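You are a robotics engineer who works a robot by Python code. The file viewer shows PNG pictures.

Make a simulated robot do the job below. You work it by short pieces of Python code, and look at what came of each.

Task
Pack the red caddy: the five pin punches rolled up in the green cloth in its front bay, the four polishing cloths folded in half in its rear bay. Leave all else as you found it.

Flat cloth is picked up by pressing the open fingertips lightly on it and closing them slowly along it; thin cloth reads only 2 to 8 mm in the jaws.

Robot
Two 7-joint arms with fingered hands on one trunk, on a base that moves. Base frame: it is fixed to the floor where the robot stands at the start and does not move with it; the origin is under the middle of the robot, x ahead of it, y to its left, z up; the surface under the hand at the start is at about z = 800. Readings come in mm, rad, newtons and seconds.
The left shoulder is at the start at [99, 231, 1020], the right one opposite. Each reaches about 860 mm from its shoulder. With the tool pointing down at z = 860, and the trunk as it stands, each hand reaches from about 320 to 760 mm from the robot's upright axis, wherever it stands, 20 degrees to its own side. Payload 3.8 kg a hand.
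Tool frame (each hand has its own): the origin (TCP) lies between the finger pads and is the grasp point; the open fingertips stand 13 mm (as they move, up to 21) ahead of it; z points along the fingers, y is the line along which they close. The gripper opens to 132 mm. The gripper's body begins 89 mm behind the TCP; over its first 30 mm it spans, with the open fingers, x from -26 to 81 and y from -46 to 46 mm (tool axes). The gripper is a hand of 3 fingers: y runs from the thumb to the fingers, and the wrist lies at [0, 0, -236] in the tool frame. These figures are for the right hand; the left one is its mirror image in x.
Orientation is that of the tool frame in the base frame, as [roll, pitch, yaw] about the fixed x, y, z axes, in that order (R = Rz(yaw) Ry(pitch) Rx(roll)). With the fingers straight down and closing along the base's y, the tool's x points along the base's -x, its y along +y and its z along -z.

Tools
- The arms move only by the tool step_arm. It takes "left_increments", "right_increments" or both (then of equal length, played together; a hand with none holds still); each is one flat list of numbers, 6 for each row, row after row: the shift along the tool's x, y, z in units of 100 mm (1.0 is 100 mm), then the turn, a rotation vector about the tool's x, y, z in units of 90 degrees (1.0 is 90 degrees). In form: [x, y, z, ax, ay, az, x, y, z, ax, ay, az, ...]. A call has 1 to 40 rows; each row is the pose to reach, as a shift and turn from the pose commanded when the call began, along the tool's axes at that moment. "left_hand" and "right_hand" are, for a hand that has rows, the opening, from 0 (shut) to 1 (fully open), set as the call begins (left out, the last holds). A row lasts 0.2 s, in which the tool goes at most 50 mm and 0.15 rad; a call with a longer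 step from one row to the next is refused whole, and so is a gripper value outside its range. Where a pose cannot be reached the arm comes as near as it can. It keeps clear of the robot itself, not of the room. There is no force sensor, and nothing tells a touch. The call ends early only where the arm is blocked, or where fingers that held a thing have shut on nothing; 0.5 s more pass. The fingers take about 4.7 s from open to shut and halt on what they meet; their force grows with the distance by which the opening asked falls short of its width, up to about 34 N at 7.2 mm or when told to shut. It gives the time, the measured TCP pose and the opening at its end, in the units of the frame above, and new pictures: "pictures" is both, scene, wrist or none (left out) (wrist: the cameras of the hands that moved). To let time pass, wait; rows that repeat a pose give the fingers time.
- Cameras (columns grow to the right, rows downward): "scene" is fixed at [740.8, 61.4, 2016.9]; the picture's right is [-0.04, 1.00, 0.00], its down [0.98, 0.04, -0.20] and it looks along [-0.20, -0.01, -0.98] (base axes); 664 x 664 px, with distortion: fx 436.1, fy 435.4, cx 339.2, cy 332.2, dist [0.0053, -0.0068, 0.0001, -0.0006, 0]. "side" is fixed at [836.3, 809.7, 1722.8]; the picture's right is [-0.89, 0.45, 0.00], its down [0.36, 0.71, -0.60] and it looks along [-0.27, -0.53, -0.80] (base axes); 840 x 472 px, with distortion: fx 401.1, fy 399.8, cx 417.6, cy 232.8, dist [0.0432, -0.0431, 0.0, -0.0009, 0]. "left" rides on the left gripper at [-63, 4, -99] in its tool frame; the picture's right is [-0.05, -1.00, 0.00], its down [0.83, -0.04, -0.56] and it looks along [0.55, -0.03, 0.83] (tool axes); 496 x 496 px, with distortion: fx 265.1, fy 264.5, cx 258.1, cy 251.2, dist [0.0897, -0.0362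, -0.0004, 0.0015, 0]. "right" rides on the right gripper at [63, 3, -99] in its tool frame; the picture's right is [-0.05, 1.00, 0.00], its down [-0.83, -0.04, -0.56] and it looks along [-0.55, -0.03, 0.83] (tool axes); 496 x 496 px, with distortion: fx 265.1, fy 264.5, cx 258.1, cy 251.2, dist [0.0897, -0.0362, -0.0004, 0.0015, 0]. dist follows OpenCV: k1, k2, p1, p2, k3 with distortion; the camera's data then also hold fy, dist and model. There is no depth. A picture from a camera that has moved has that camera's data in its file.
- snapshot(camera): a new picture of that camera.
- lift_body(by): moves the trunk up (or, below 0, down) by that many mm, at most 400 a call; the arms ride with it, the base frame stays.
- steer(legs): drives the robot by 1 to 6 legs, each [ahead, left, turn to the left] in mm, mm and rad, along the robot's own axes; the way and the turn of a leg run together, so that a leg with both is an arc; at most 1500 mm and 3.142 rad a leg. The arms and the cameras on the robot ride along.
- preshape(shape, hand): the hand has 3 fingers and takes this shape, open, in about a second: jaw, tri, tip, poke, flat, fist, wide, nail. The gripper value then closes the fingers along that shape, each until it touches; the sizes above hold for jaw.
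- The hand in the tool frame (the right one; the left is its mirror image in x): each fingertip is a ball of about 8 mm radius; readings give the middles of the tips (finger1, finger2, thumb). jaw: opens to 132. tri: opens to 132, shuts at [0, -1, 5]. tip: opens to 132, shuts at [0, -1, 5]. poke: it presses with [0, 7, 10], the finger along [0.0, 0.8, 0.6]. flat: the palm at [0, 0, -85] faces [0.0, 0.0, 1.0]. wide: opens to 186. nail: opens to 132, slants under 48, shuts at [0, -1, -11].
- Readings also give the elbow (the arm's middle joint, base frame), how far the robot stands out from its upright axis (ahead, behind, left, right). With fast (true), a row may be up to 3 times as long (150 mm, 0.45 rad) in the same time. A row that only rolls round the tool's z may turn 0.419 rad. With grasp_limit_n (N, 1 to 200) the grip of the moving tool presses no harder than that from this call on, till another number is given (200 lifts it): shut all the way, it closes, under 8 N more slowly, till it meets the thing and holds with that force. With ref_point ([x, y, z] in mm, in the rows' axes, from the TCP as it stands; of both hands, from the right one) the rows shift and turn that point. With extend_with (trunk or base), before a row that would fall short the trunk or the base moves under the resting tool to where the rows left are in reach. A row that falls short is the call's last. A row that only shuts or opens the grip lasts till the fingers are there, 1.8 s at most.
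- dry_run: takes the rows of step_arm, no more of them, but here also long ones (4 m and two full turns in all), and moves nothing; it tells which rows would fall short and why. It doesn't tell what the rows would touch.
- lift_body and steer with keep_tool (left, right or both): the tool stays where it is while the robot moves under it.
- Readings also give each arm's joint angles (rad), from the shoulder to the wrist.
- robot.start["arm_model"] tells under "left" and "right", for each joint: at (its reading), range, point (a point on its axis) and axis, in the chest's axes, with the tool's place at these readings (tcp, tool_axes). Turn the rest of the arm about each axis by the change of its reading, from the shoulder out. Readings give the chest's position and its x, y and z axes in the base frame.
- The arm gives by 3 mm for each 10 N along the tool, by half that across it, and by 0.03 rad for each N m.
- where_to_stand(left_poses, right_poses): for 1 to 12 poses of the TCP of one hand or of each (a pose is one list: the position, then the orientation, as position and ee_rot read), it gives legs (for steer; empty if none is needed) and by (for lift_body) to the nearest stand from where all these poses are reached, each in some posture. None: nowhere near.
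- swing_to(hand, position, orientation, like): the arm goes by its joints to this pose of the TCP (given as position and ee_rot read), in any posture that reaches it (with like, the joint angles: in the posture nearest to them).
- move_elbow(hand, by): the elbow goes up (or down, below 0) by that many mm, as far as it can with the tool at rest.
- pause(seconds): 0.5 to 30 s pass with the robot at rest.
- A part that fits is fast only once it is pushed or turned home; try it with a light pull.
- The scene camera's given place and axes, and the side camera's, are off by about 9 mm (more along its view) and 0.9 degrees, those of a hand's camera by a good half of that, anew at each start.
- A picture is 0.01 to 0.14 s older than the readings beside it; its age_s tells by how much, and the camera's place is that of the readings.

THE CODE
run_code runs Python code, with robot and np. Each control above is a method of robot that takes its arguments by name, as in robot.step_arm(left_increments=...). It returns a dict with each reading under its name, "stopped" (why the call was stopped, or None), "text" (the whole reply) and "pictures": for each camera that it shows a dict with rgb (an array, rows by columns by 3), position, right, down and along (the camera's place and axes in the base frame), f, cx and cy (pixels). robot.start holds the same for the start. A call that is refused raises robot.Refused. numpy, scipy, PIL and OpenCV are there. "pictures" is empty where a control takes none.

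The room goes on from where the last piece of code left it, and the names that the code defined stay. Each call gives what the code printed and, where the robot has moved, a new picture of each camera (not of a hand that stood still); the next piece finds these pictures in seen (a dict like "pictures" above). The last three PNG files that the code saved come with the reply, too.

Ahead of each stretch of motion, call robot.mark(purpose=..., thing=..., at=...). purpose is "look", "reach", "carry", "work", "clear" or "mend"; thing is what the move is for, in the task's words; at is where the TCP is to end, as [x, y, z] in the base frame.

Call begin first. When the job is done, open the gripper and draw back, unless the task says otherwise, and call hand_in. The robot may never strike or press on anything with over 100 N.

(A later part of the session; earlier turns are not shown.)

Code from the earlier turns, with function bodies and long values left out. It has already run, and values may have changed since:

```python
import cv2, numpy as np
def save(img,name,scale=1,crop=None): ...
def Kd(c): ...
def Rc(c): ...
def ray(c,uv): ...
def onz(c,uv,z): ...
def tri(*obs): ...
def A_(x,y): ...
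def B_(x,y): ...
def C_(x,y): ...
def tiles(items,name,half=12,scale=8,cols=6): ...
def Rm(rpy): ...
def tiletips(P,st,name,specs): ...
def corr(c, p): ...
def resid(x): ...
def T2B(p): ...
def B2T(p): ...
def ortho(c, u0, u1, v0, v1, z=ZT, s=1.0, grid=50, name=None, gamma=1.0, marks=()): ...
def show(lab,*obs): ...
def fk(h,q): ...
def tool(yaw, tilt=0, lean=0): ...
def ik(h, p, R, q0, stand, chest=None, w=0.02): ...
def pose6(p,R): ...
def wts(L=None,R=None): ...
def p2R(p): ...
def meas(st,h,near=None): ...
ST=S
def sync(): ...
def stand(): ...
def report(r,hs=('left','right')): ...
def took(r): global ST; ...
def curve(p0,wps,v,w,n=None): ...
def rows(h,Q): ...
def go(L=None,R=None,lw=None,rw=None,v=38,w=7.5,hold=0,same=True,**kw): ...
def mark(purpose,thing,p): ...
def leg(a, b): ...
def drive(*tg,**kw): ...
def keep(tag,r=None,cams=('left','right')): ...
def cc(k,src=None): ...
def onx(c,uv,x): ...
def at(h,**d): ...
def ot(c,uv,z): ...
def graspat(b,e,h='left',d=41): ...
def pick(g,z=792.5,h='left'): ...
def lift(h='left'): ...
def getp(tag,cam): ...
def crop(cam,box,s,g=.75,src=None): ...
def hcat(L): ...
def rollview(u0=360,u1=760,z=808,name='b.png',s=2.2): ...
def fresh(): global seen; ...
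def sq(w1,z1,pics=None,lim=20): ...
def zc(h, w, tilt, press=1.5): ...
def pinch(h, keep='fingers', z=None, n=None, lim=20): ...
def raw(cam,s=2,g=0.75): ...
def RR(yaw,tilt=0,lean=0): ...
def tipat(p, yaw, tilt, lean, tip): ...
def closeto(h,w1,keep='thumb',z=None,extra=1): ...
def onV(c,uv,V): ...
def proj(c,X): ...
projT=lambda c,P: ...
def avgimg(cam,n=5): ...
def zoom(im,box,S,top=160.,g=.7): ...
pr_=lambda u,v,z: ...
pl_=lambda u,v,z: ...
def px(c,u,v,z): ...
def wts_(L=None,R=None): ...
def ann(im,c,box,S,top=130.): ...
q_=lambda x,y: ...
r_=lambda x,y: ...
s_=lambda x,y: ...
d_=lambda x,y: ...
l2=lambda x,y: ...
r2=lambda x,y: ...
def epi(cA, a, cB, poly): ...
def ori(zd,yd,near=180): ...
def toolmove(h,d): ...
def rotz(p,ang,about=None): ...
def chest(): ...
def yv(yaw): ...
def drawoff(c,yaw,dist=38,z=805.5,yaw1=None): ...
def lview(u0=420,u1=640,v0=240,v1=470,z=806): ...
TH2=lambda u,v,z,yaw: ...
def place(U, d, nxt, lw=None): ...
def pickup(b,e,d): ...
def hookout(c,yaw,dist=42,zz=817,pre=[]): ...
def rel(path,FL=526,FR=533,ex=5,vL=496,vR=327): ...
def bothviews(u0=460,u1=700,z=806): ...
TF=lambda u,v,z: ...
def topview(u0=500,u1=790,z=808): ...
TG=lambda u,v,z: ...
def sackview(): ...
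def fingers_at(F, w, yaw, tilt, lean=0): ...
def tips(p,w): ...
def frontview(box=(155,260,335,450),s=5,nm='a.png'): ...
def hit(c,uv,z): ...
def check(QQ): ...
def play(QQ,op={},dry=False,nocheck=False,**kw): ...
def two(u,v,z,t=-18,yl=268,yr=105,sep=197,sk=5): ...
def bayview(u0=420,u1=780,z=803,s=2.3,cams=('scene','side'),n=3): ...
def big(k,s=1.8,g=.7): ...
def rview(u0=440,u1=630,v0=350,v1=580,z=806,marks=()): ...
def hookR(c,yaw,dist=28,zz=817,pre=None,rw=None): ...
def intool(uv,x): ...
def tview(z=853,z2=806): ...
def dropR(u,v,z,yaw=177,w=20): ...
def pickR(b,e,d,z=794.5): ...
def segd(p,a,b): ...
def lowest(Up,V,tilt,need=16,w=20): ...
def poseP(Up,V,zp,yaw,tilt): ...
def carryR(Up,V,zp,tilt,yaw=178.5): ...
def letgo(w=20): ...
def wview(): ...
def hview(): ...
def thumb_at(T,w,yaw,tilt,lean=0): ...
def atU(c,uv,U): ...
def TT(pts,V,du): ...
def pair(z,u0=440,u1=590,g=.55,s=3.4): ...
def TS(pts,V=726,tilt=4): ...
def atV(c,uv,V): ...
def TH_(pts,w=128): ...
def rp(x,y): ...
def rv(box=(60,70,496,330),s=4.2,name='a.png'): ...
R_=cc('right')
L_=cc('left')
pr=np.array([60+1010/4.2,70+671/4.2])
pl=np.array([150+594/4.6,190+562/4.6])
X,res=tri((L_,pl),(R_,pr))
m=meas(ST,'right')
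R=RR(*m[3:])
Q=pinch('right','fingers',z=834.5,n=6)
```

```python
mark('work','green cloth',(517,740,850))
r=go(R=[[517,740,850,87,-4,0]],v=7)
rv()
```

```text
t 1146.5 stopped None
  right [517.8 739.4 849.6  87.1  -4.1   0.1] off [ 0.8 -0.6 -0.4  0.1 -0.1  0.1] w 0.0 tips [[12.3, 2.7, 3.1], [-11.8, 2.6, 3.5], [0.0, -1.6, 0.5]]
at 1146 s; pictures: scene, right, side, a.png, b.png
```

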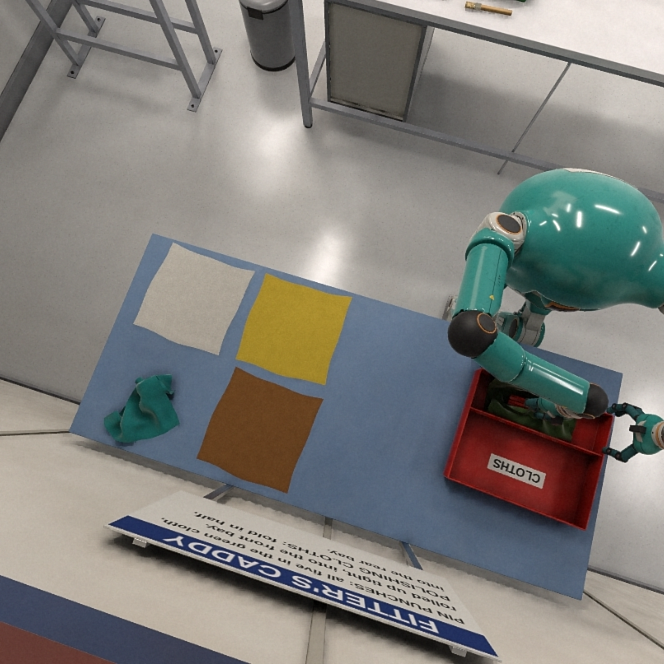

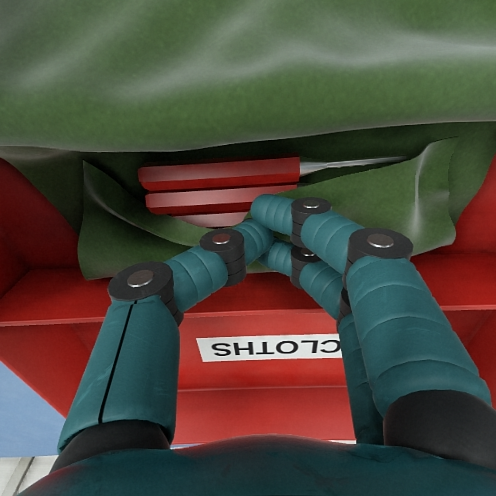

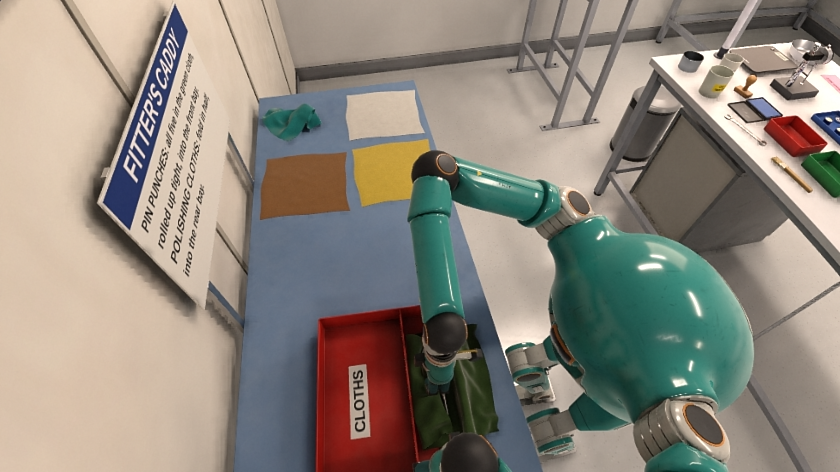

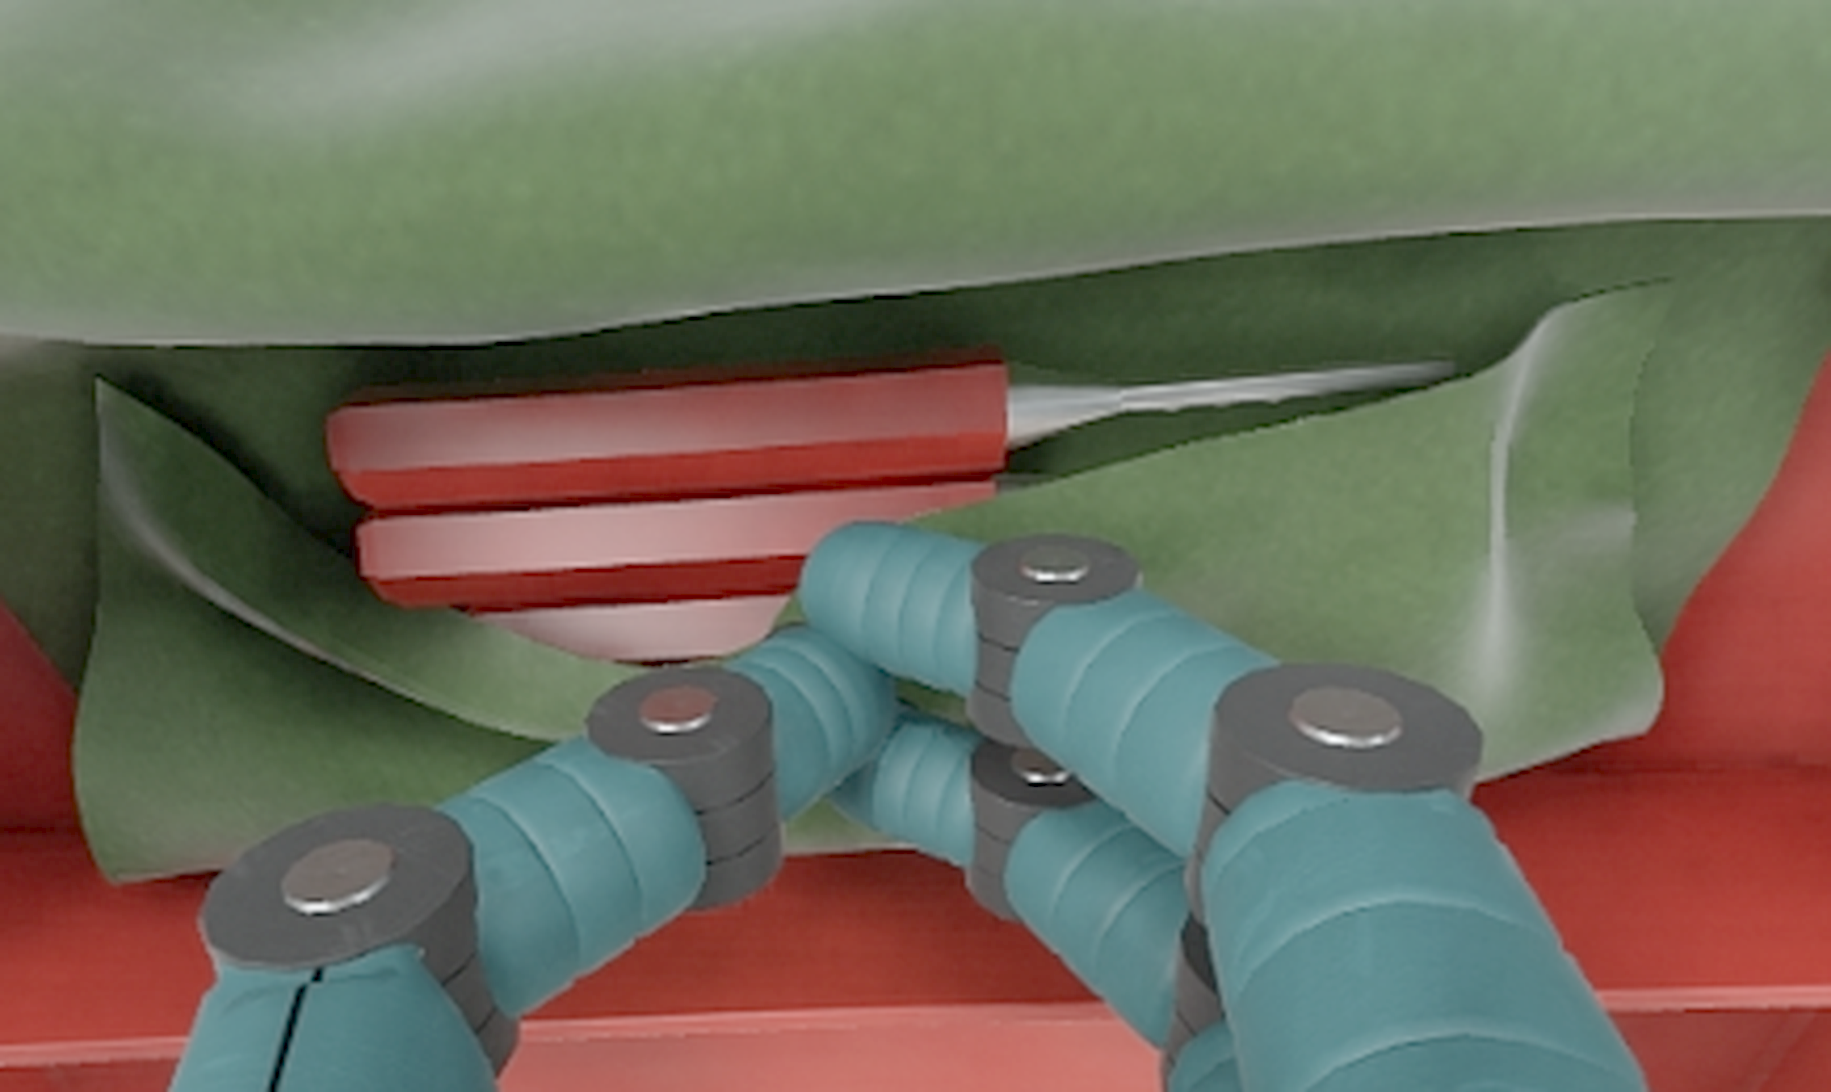

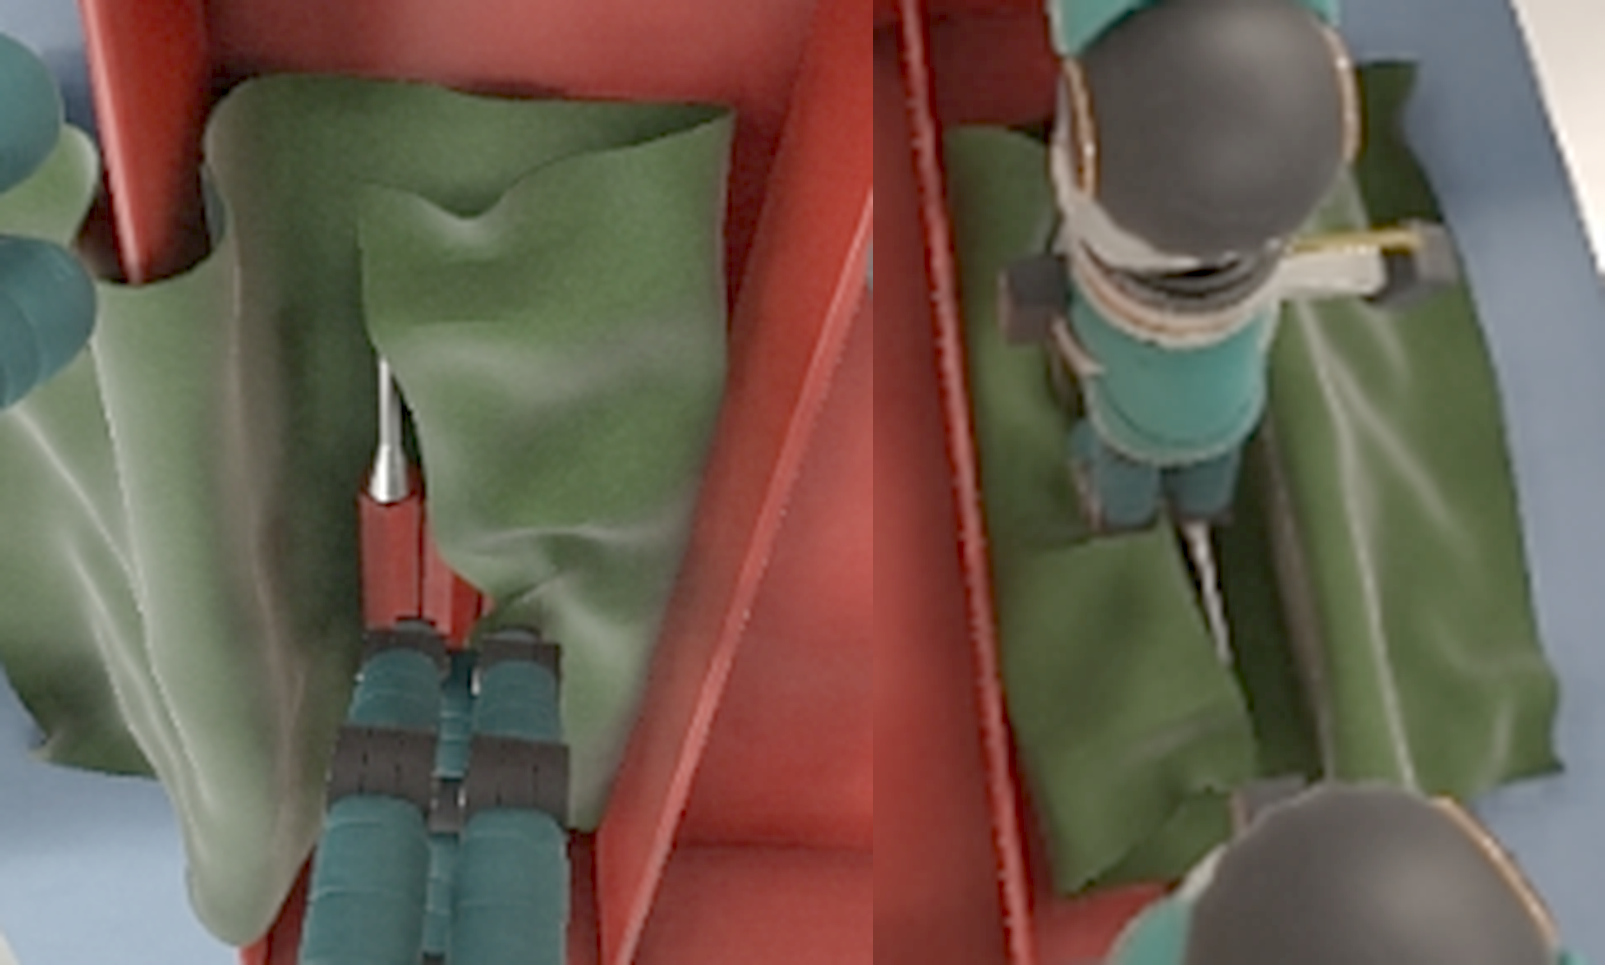

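```python
RA=dict(cc('right')); RA['rgb']=avgimg('right',4).astype(np.uint8)
W=[[517,734,868,110,-4,0],[522,720,868,165,-8,0],[524,716,862,177,-10,0]]
mark('mend','green cloth',W[-1])
r=go(R=W,rw=22,v=25,w=7.5)
rv(box=(60,40,496,400),s=3.6)
```

```text
t 1149.8 stopped None
  right [525.3 715.2 861.7 176.9  -9.8  -0. ] off [ 1.3 -0.8 -0.3 -0.1  0.2 -0. ] w 22.6 tips [[11.0, 18.7, 6.0], [-11.8, 18.9, 5.4], [0.0, -19.9, 4.1]]
at 1150 s; pictures: scene, right, side, a.png, b.png
```

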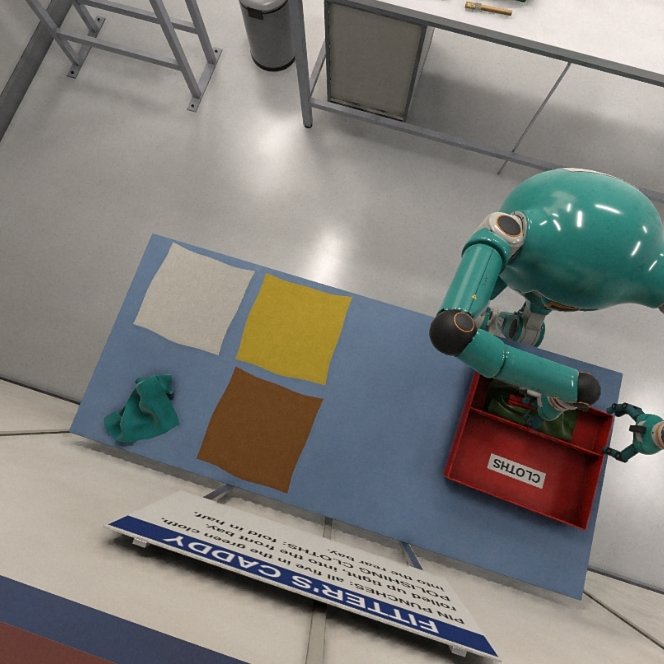

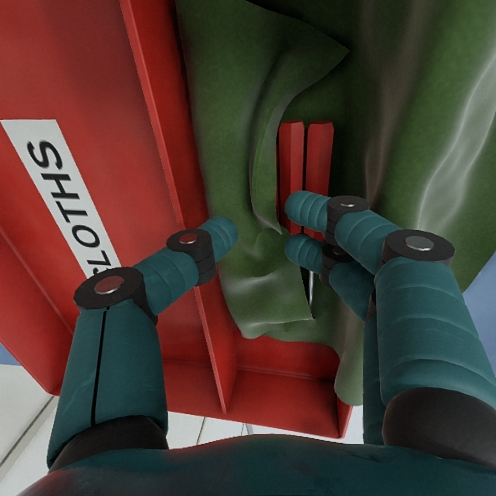

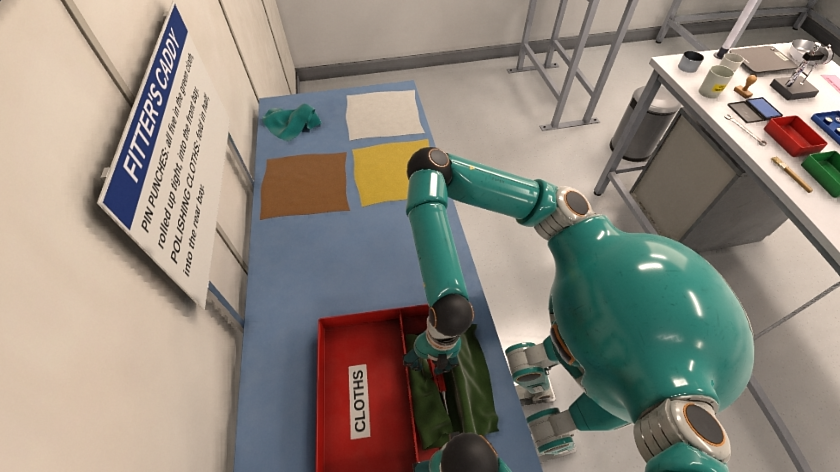

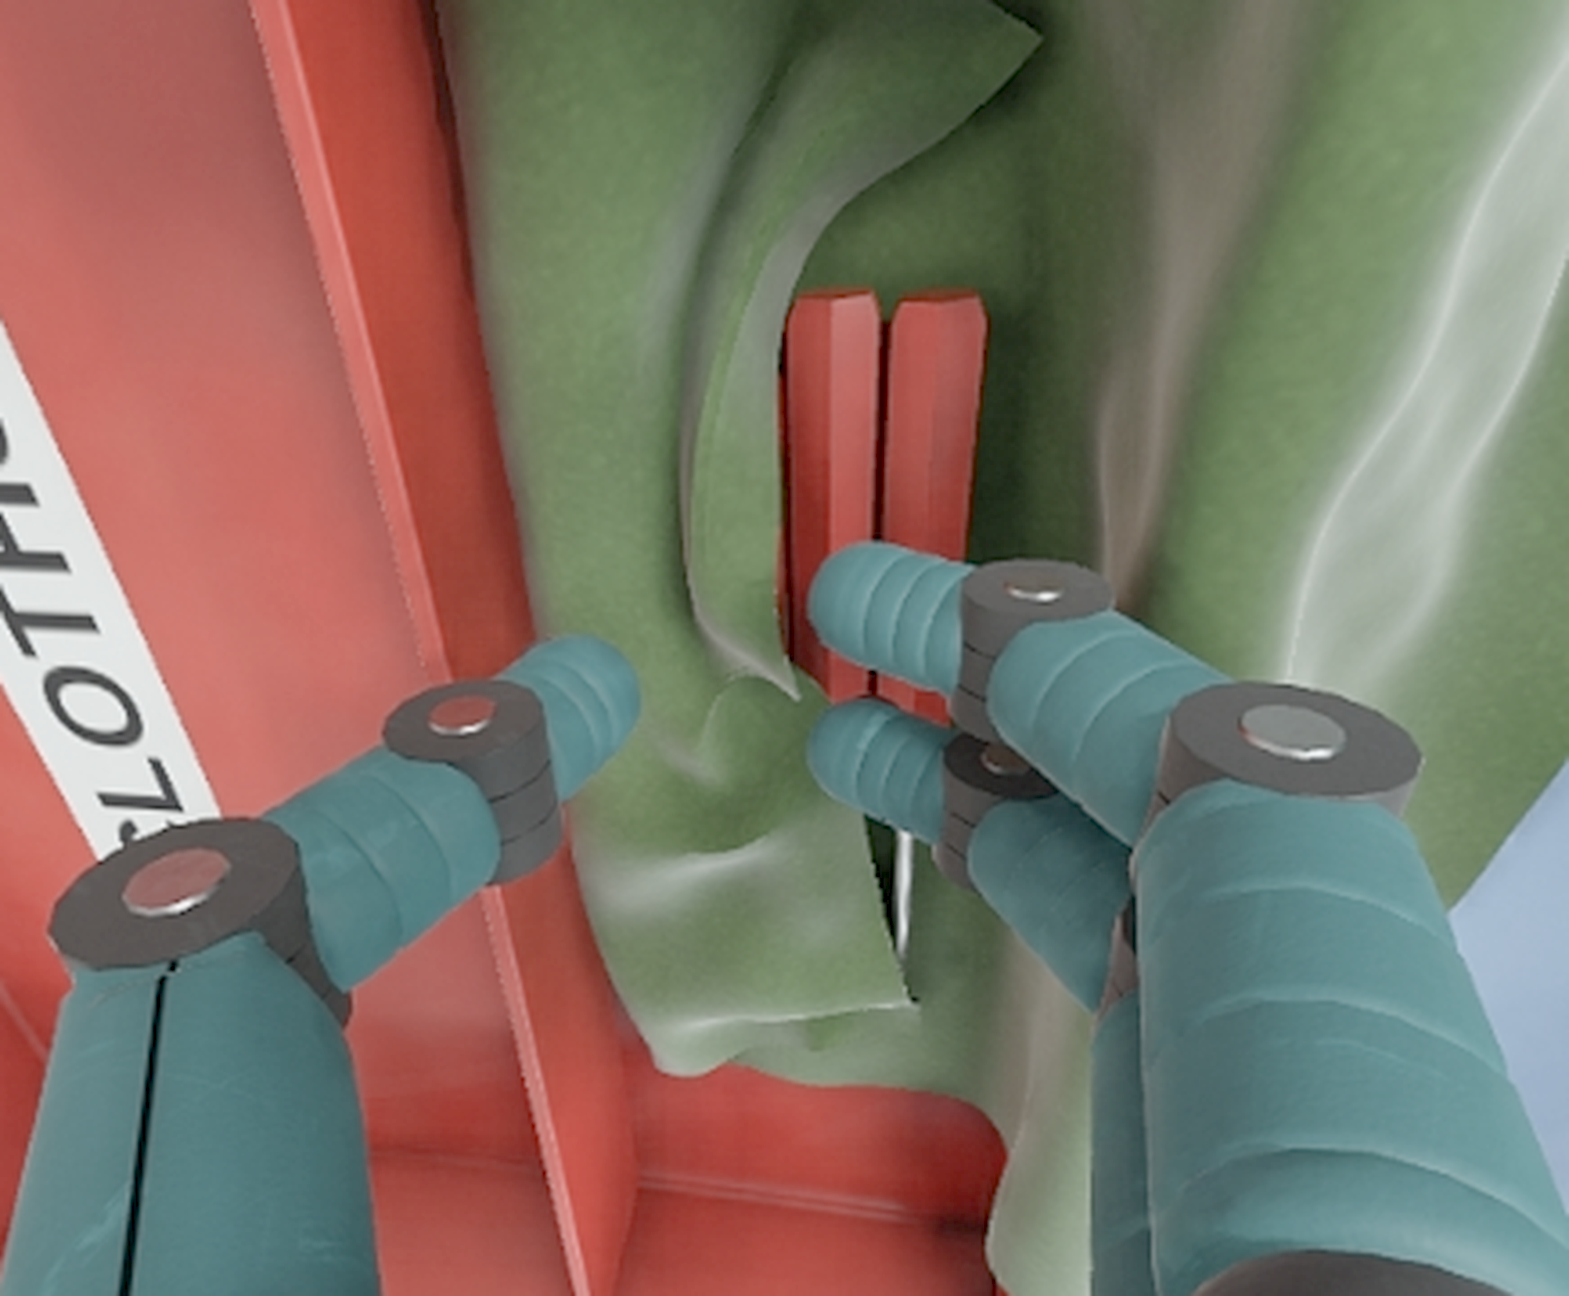

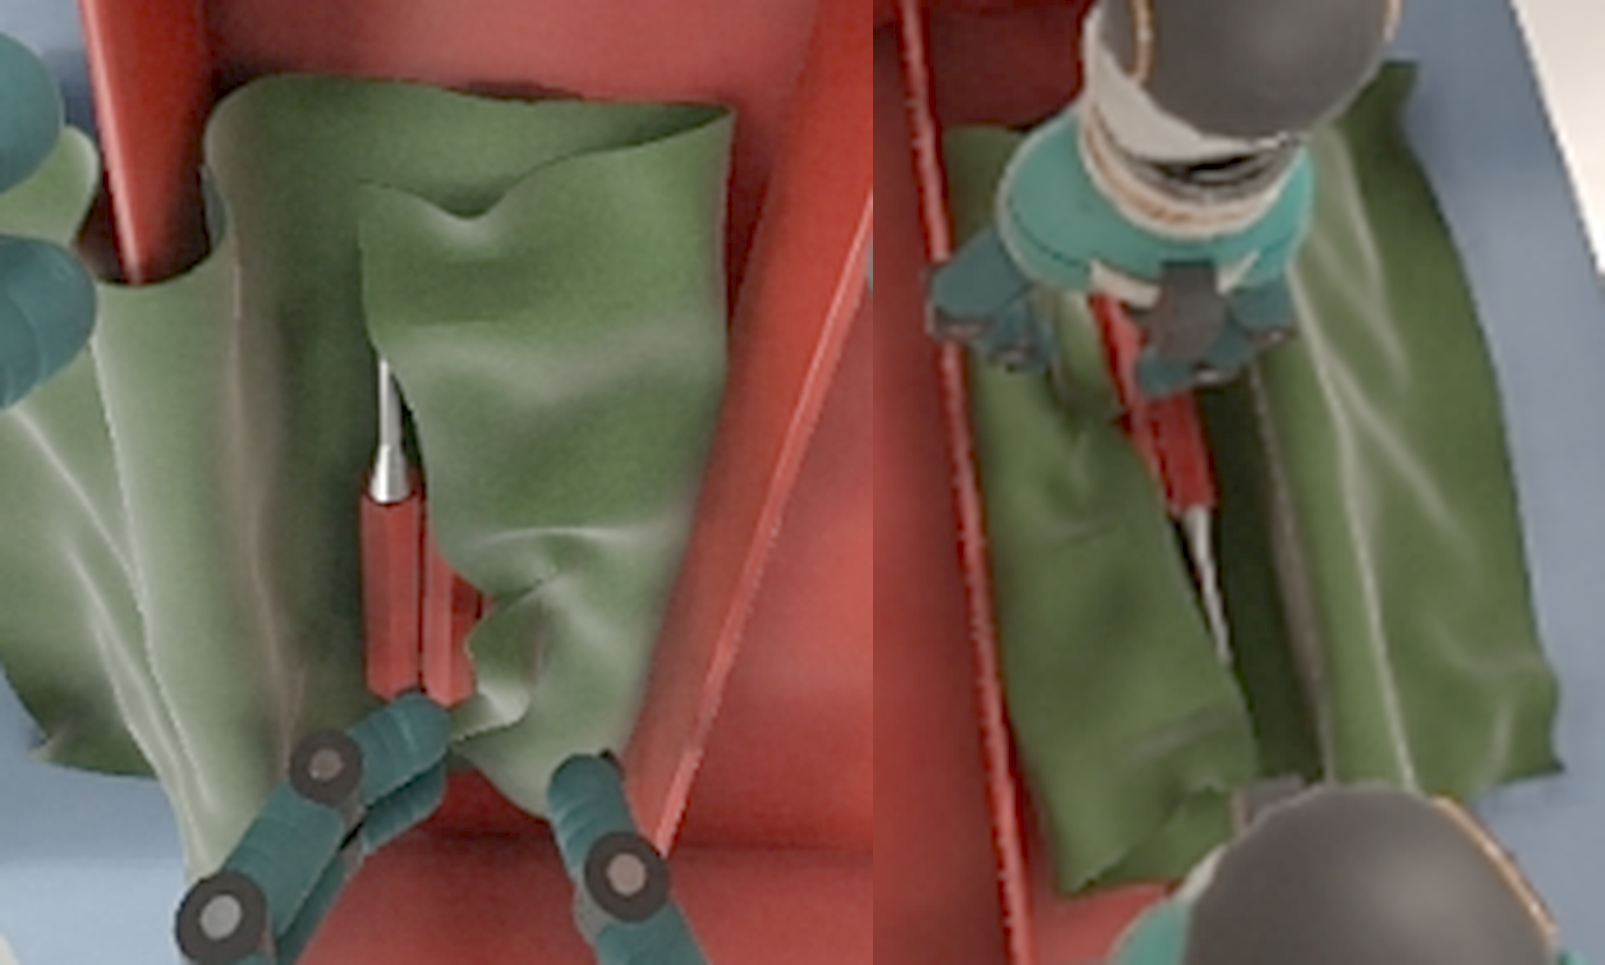

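```python
RB=cc('right')
def curvetri(cA,ptsA,cB,ptsB,zs=np.arange(800,862,.5)):
    ptsA=np.array(ptsA,float); t=np.linspace(0,len(ptsA)-1,400)
    A=np.c_[np.interp(t,range(len(ptsA)),ptsA[:,0]),np.interp(t,range(len(ptsA)),ptsA[:,1])]
    for p in ptsB:
        P=np.array([ot(cB,p,z) for z in zs]); q=proj(cA,T2B(P))
        d=np.linalg.norm(q[:,None]-A[None],axis=2).min(1); i=d.argmin(); print(np.round(P[i],1),round(d[i],1))
a=lambda x,y:(60+x/4.2,70+y/4.2); b=lambda x,y:(60+x/3.6,40+y/3.6)
print('ridge'); curvetri(RA,[a(105,470),a(160,555),a(250,620),a(400,690),a(480,725),a(560,742),a(680,745)],RB,[b(790,75),b(745,170),b(712,300),b(695,420),b(690,520),b(697,600)])
print('edge'); curvetri(RA,[a(98,378),a(200,450),a(300,530),a(400,595),a(500,625),a(600,655),a(680,662),a(750,650),a(795,595),a(900,520),a(1000,490),a(1200,445)],RB,[b(950,130),b(850,200),b(800,270),b(780,370),b(778,500),b(778,600),b(795,690),b(865,830)])
print('rear sil');
for p in [b(480,320),b(510,480),b(535,620)]: print(ot(RB,p,825),ot(RB,p,832))
for p in [b(855,300),b(955,305),b(855,500),b(945,500)]: print(ot(RB,p,816))
print('div',ot(RB,b(350,330),852),ot(RB,b(430,660),852))
```

```text
ridge
[518.3 651.5 809. ] 0.2
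[524.5 660.8 812.5] 0.1
[529.4 674.9 819. ] 0.3
[531.9 688.6 827. ] 0.2
[533.3 701.4 831.5] 0.0
[533.3 713.2 833.5] 0.2
edge
[497.9 659.5 809.5] 0.3
[510.9 666.  807. ] 0.2
[518.1 673.7 808.5] 0.2
[521.  685.4 815. ] 0.1
[521.  701.1 825.5] 0.3
[521.1 714.2 832. ] 0.1
[519.6 730.5 831. ] 0.0
[509.7 770.8 816. ] 0.4
rear sil
[561.4 674.1 825. ] [558.4 673.  832. ]
[562.5 696.3 825. ] [559.4 694.2 832. ]
[563.7 720.  825. ] [560.6 716.7 832. ]
[509.9 677.  816. ]
[496.4 678.9 816. ]
[510.3 705.  816. ]
[496.7 705.8 816. ]
div [565.9 670.1 852. ] [568.9 713.1 852. ]
at 1150 s; pictures: none, as the robot has not moved
```

```python
L_=cc('left'); l=lambda x,y:(150+x/4.6,190+y/4.6)
m=meas(ST,'right'); R=RR(*m[3:]); T=m[:3]+R@np.array(ST['right_fingertips'][2]); print('tip',T.round(1))
t0=atV(L_,l(585,785),T[1]); k1=atV(L_,l(627,875),T[1]+9); print(t0.round(1),k1.round(1),(k1-t0).round(1))
print('k1 rad',(atV(L_,l(670,875),T[1]+9)-k1).round(1))
print(atV(RB,b(585,690),T[1]).round(1),atV(RB,b(462,712),T[1]-9).round(1),atV(RB,b(385,735),T[1]-9).round(1),atV(RB,b(175,882),T[1]-11).round(1),atV(RB,b(52,925),T[1]-11).round(1))
print('fing',atV(RB,b(868,600),T[1]-12).round(1),atV(RB,b(1035,590),T[1]-21).round(1),atV(RB,b(1112,592),T[1]-21).round(1),atV(RB,b(1292,732),T[1]-23).round(1),atV(RB,b(1420,760),T[1]-23).round(1))
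```

```text
tip [545.6 714.2 861.1]
[538.2 714.2 858.2] [545.1 723.2 880.8] [ 6.9  9.  22.6]
k1 rad [ 8.7  0.  -0.1]
[543.9 714.2 859. ] [550.7 705.2 879.5] [557.6 705.2 884.4] [563.3 703.2 910.8] [570.5 703.2 916.3]
fing [506.5 702.2 859.1] [490.4 693.2 877.5] [484.  693.2 878.6] [477.5 691.2 905.4] [471.6 691.2 908.5]
at 1150 s; pictures: none, as the robot has not moved
```

```python
mark('mend','green cloth',(526.5,712.5,836))
r=go(R=[[526.5,712.5,836,177,-12,0]],v=12)
rv(box=(60,40,496,400),s=3.6)
```

```text
t 1151.0 stopped None
  right [526.9 711.8 836.1 176.9 -11.8   0.2] off [ 0.4 -0.7  0.1 -0.1  0.2  0.2] w 22.6 tips [[11.0, 18.7, 6.0], [-11.8, 18.9, 5.4], [0.0, -19.9, 4.1]]
at 1151 s; pictures: scene, right, side, a.png, b.png
```

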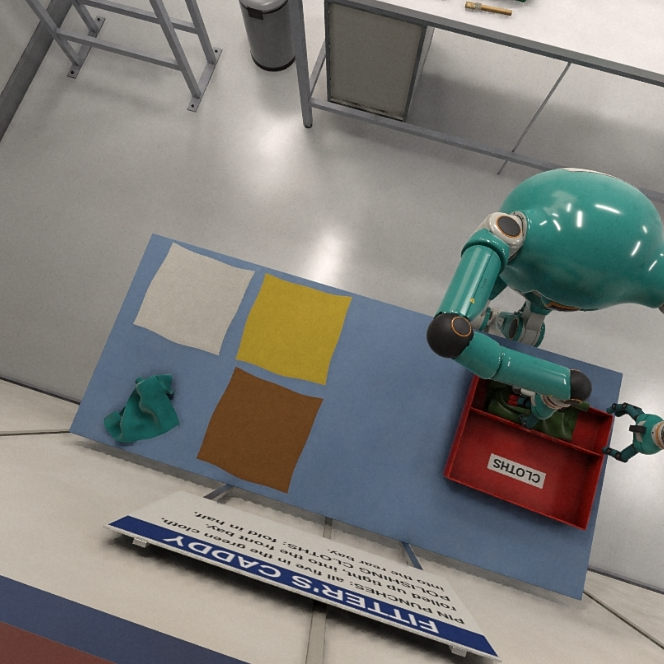

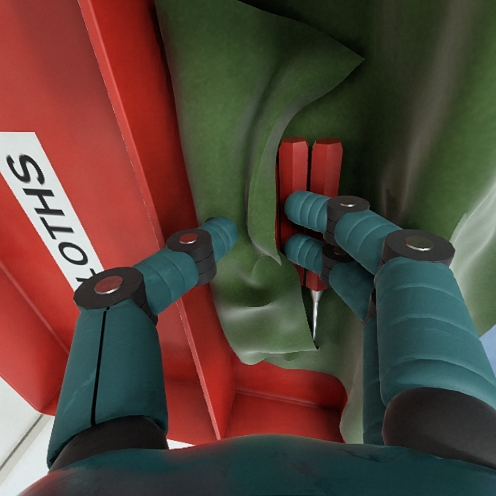

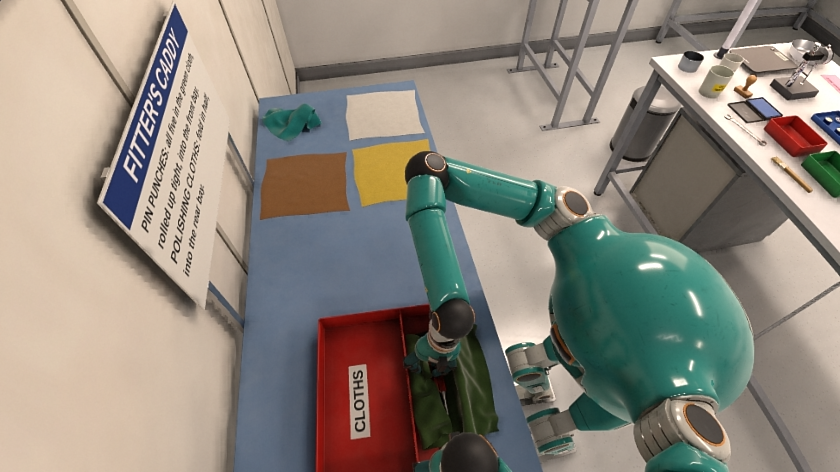

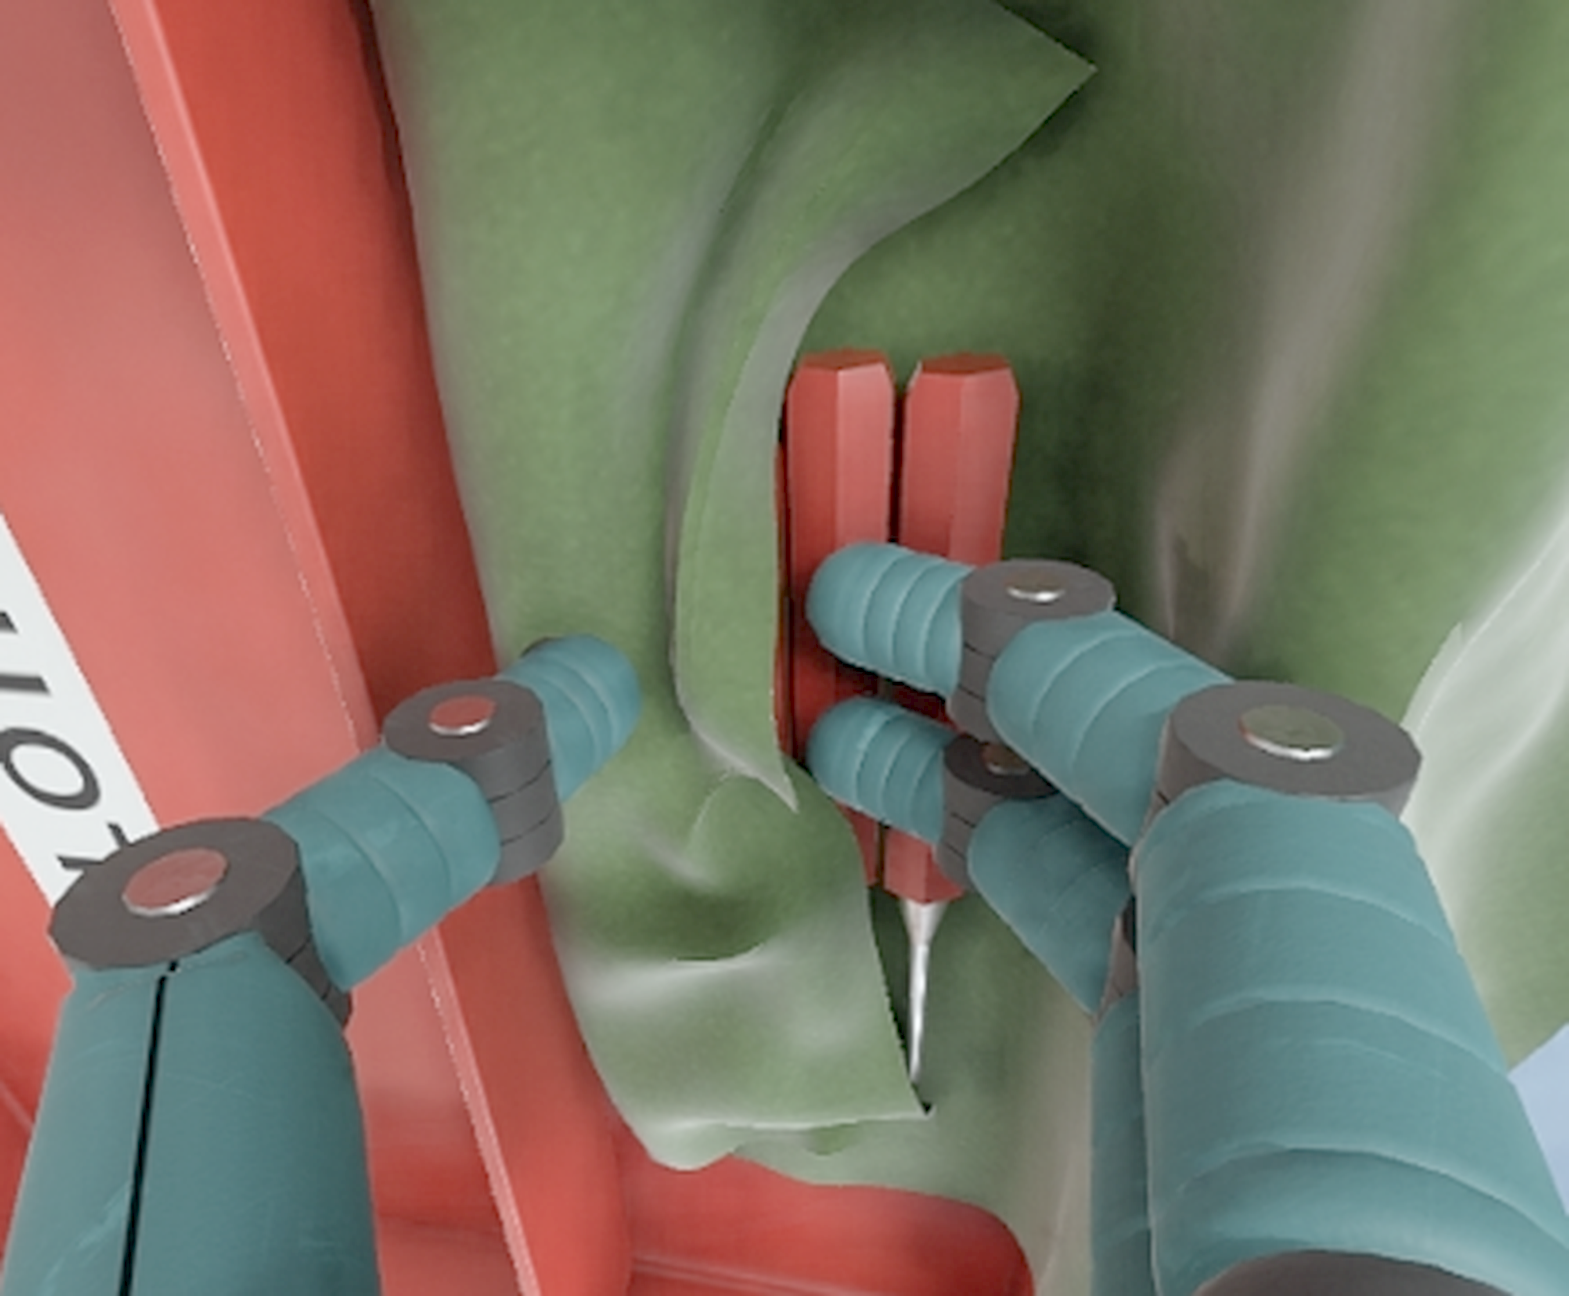

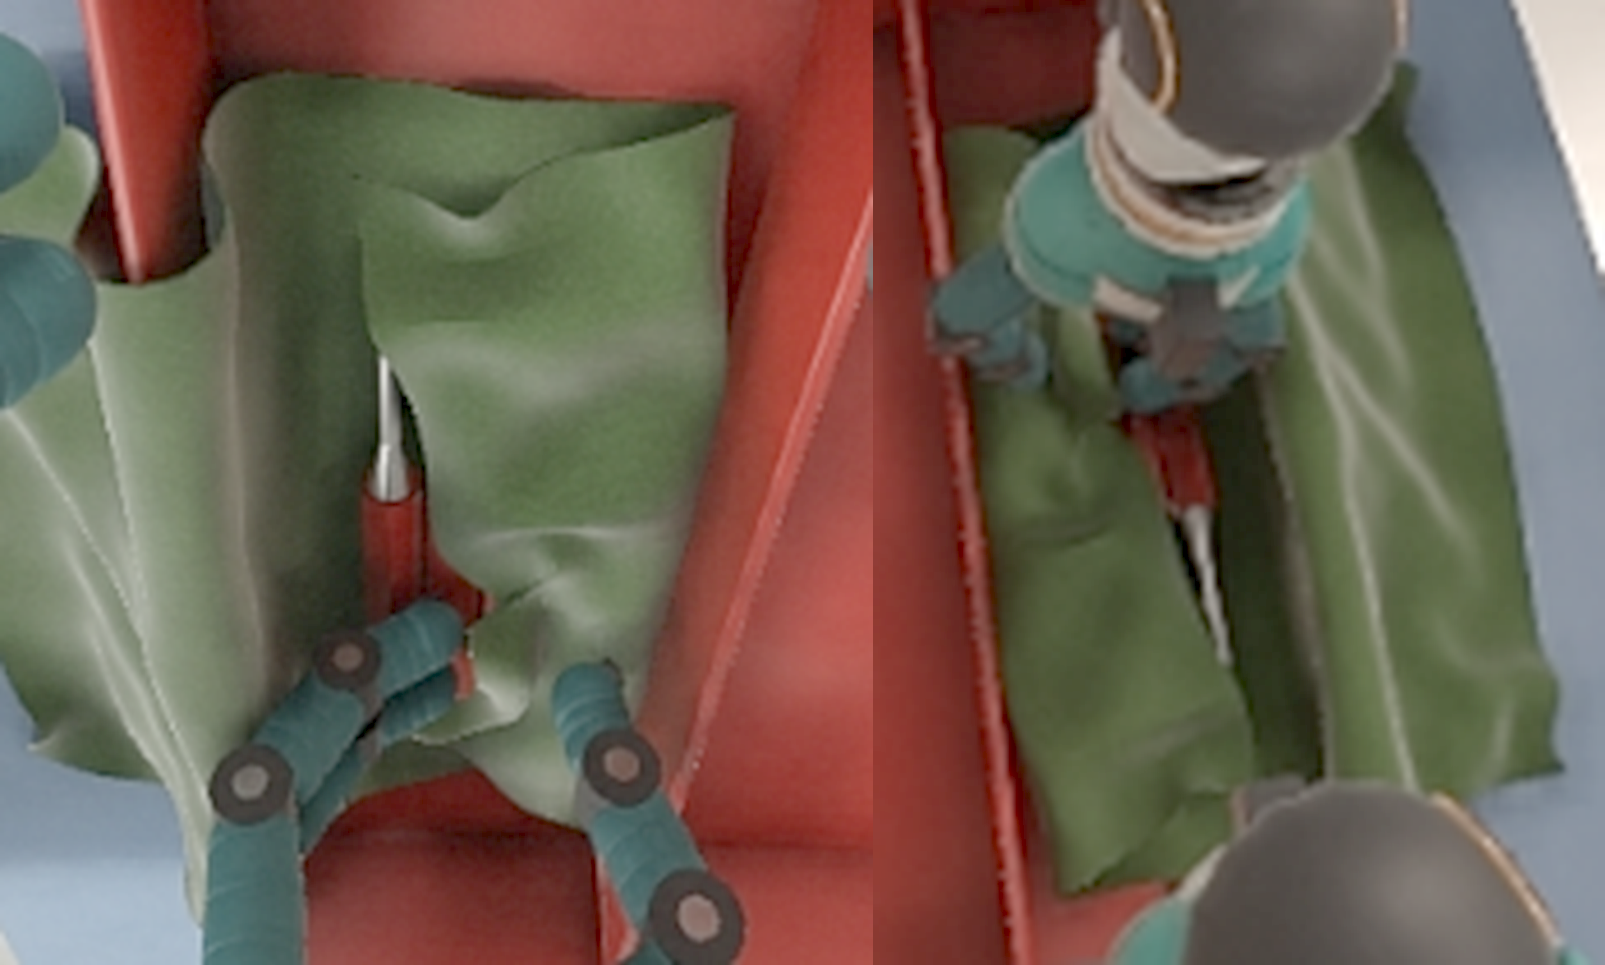

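```python
mark('work','green cloth',(525,712.5,831))
Q=np.array([[526.5-d,712.5,z,177,-12,0] for d,z in [(0,834.5),(.3,833),(.8,832),(1.2,831.3),(1.5,831),(1.5,831)]])
r=play({'right':Q},{'right':0},grasp_limit_n=20)
r=go(R=[[519,713,842,177,-8,0]],v=6)
rv(box=(60,40,496,400),s=3.6)
```

```text
t 1152.7 stopped None
  right [525.5 711.7 831.3 176.9 -11.8   0.2] off [ 0.5 -0.8  0.3 -0.1  0.2  0.2] w 0.0 tips [[11.7, 6.5, 6.0], [-12.1, 6.8, 6.5], [-0.2, -6.2, 5.0]]
t 1154.7 stopped None
  right [520.5 712.1 840.9 176.9  -8.1   0. ] off [ 1.5 -0.9 -1.1 -0.1 -0.1  0. ] w 0.0 tips [[11.7, 2.5, 5.5], [-12.0, 3.9, 5.5], [0.3, -5.6, 4.0]]
at 1156 s; pictures: scene, right, side, a.png, b.png
```

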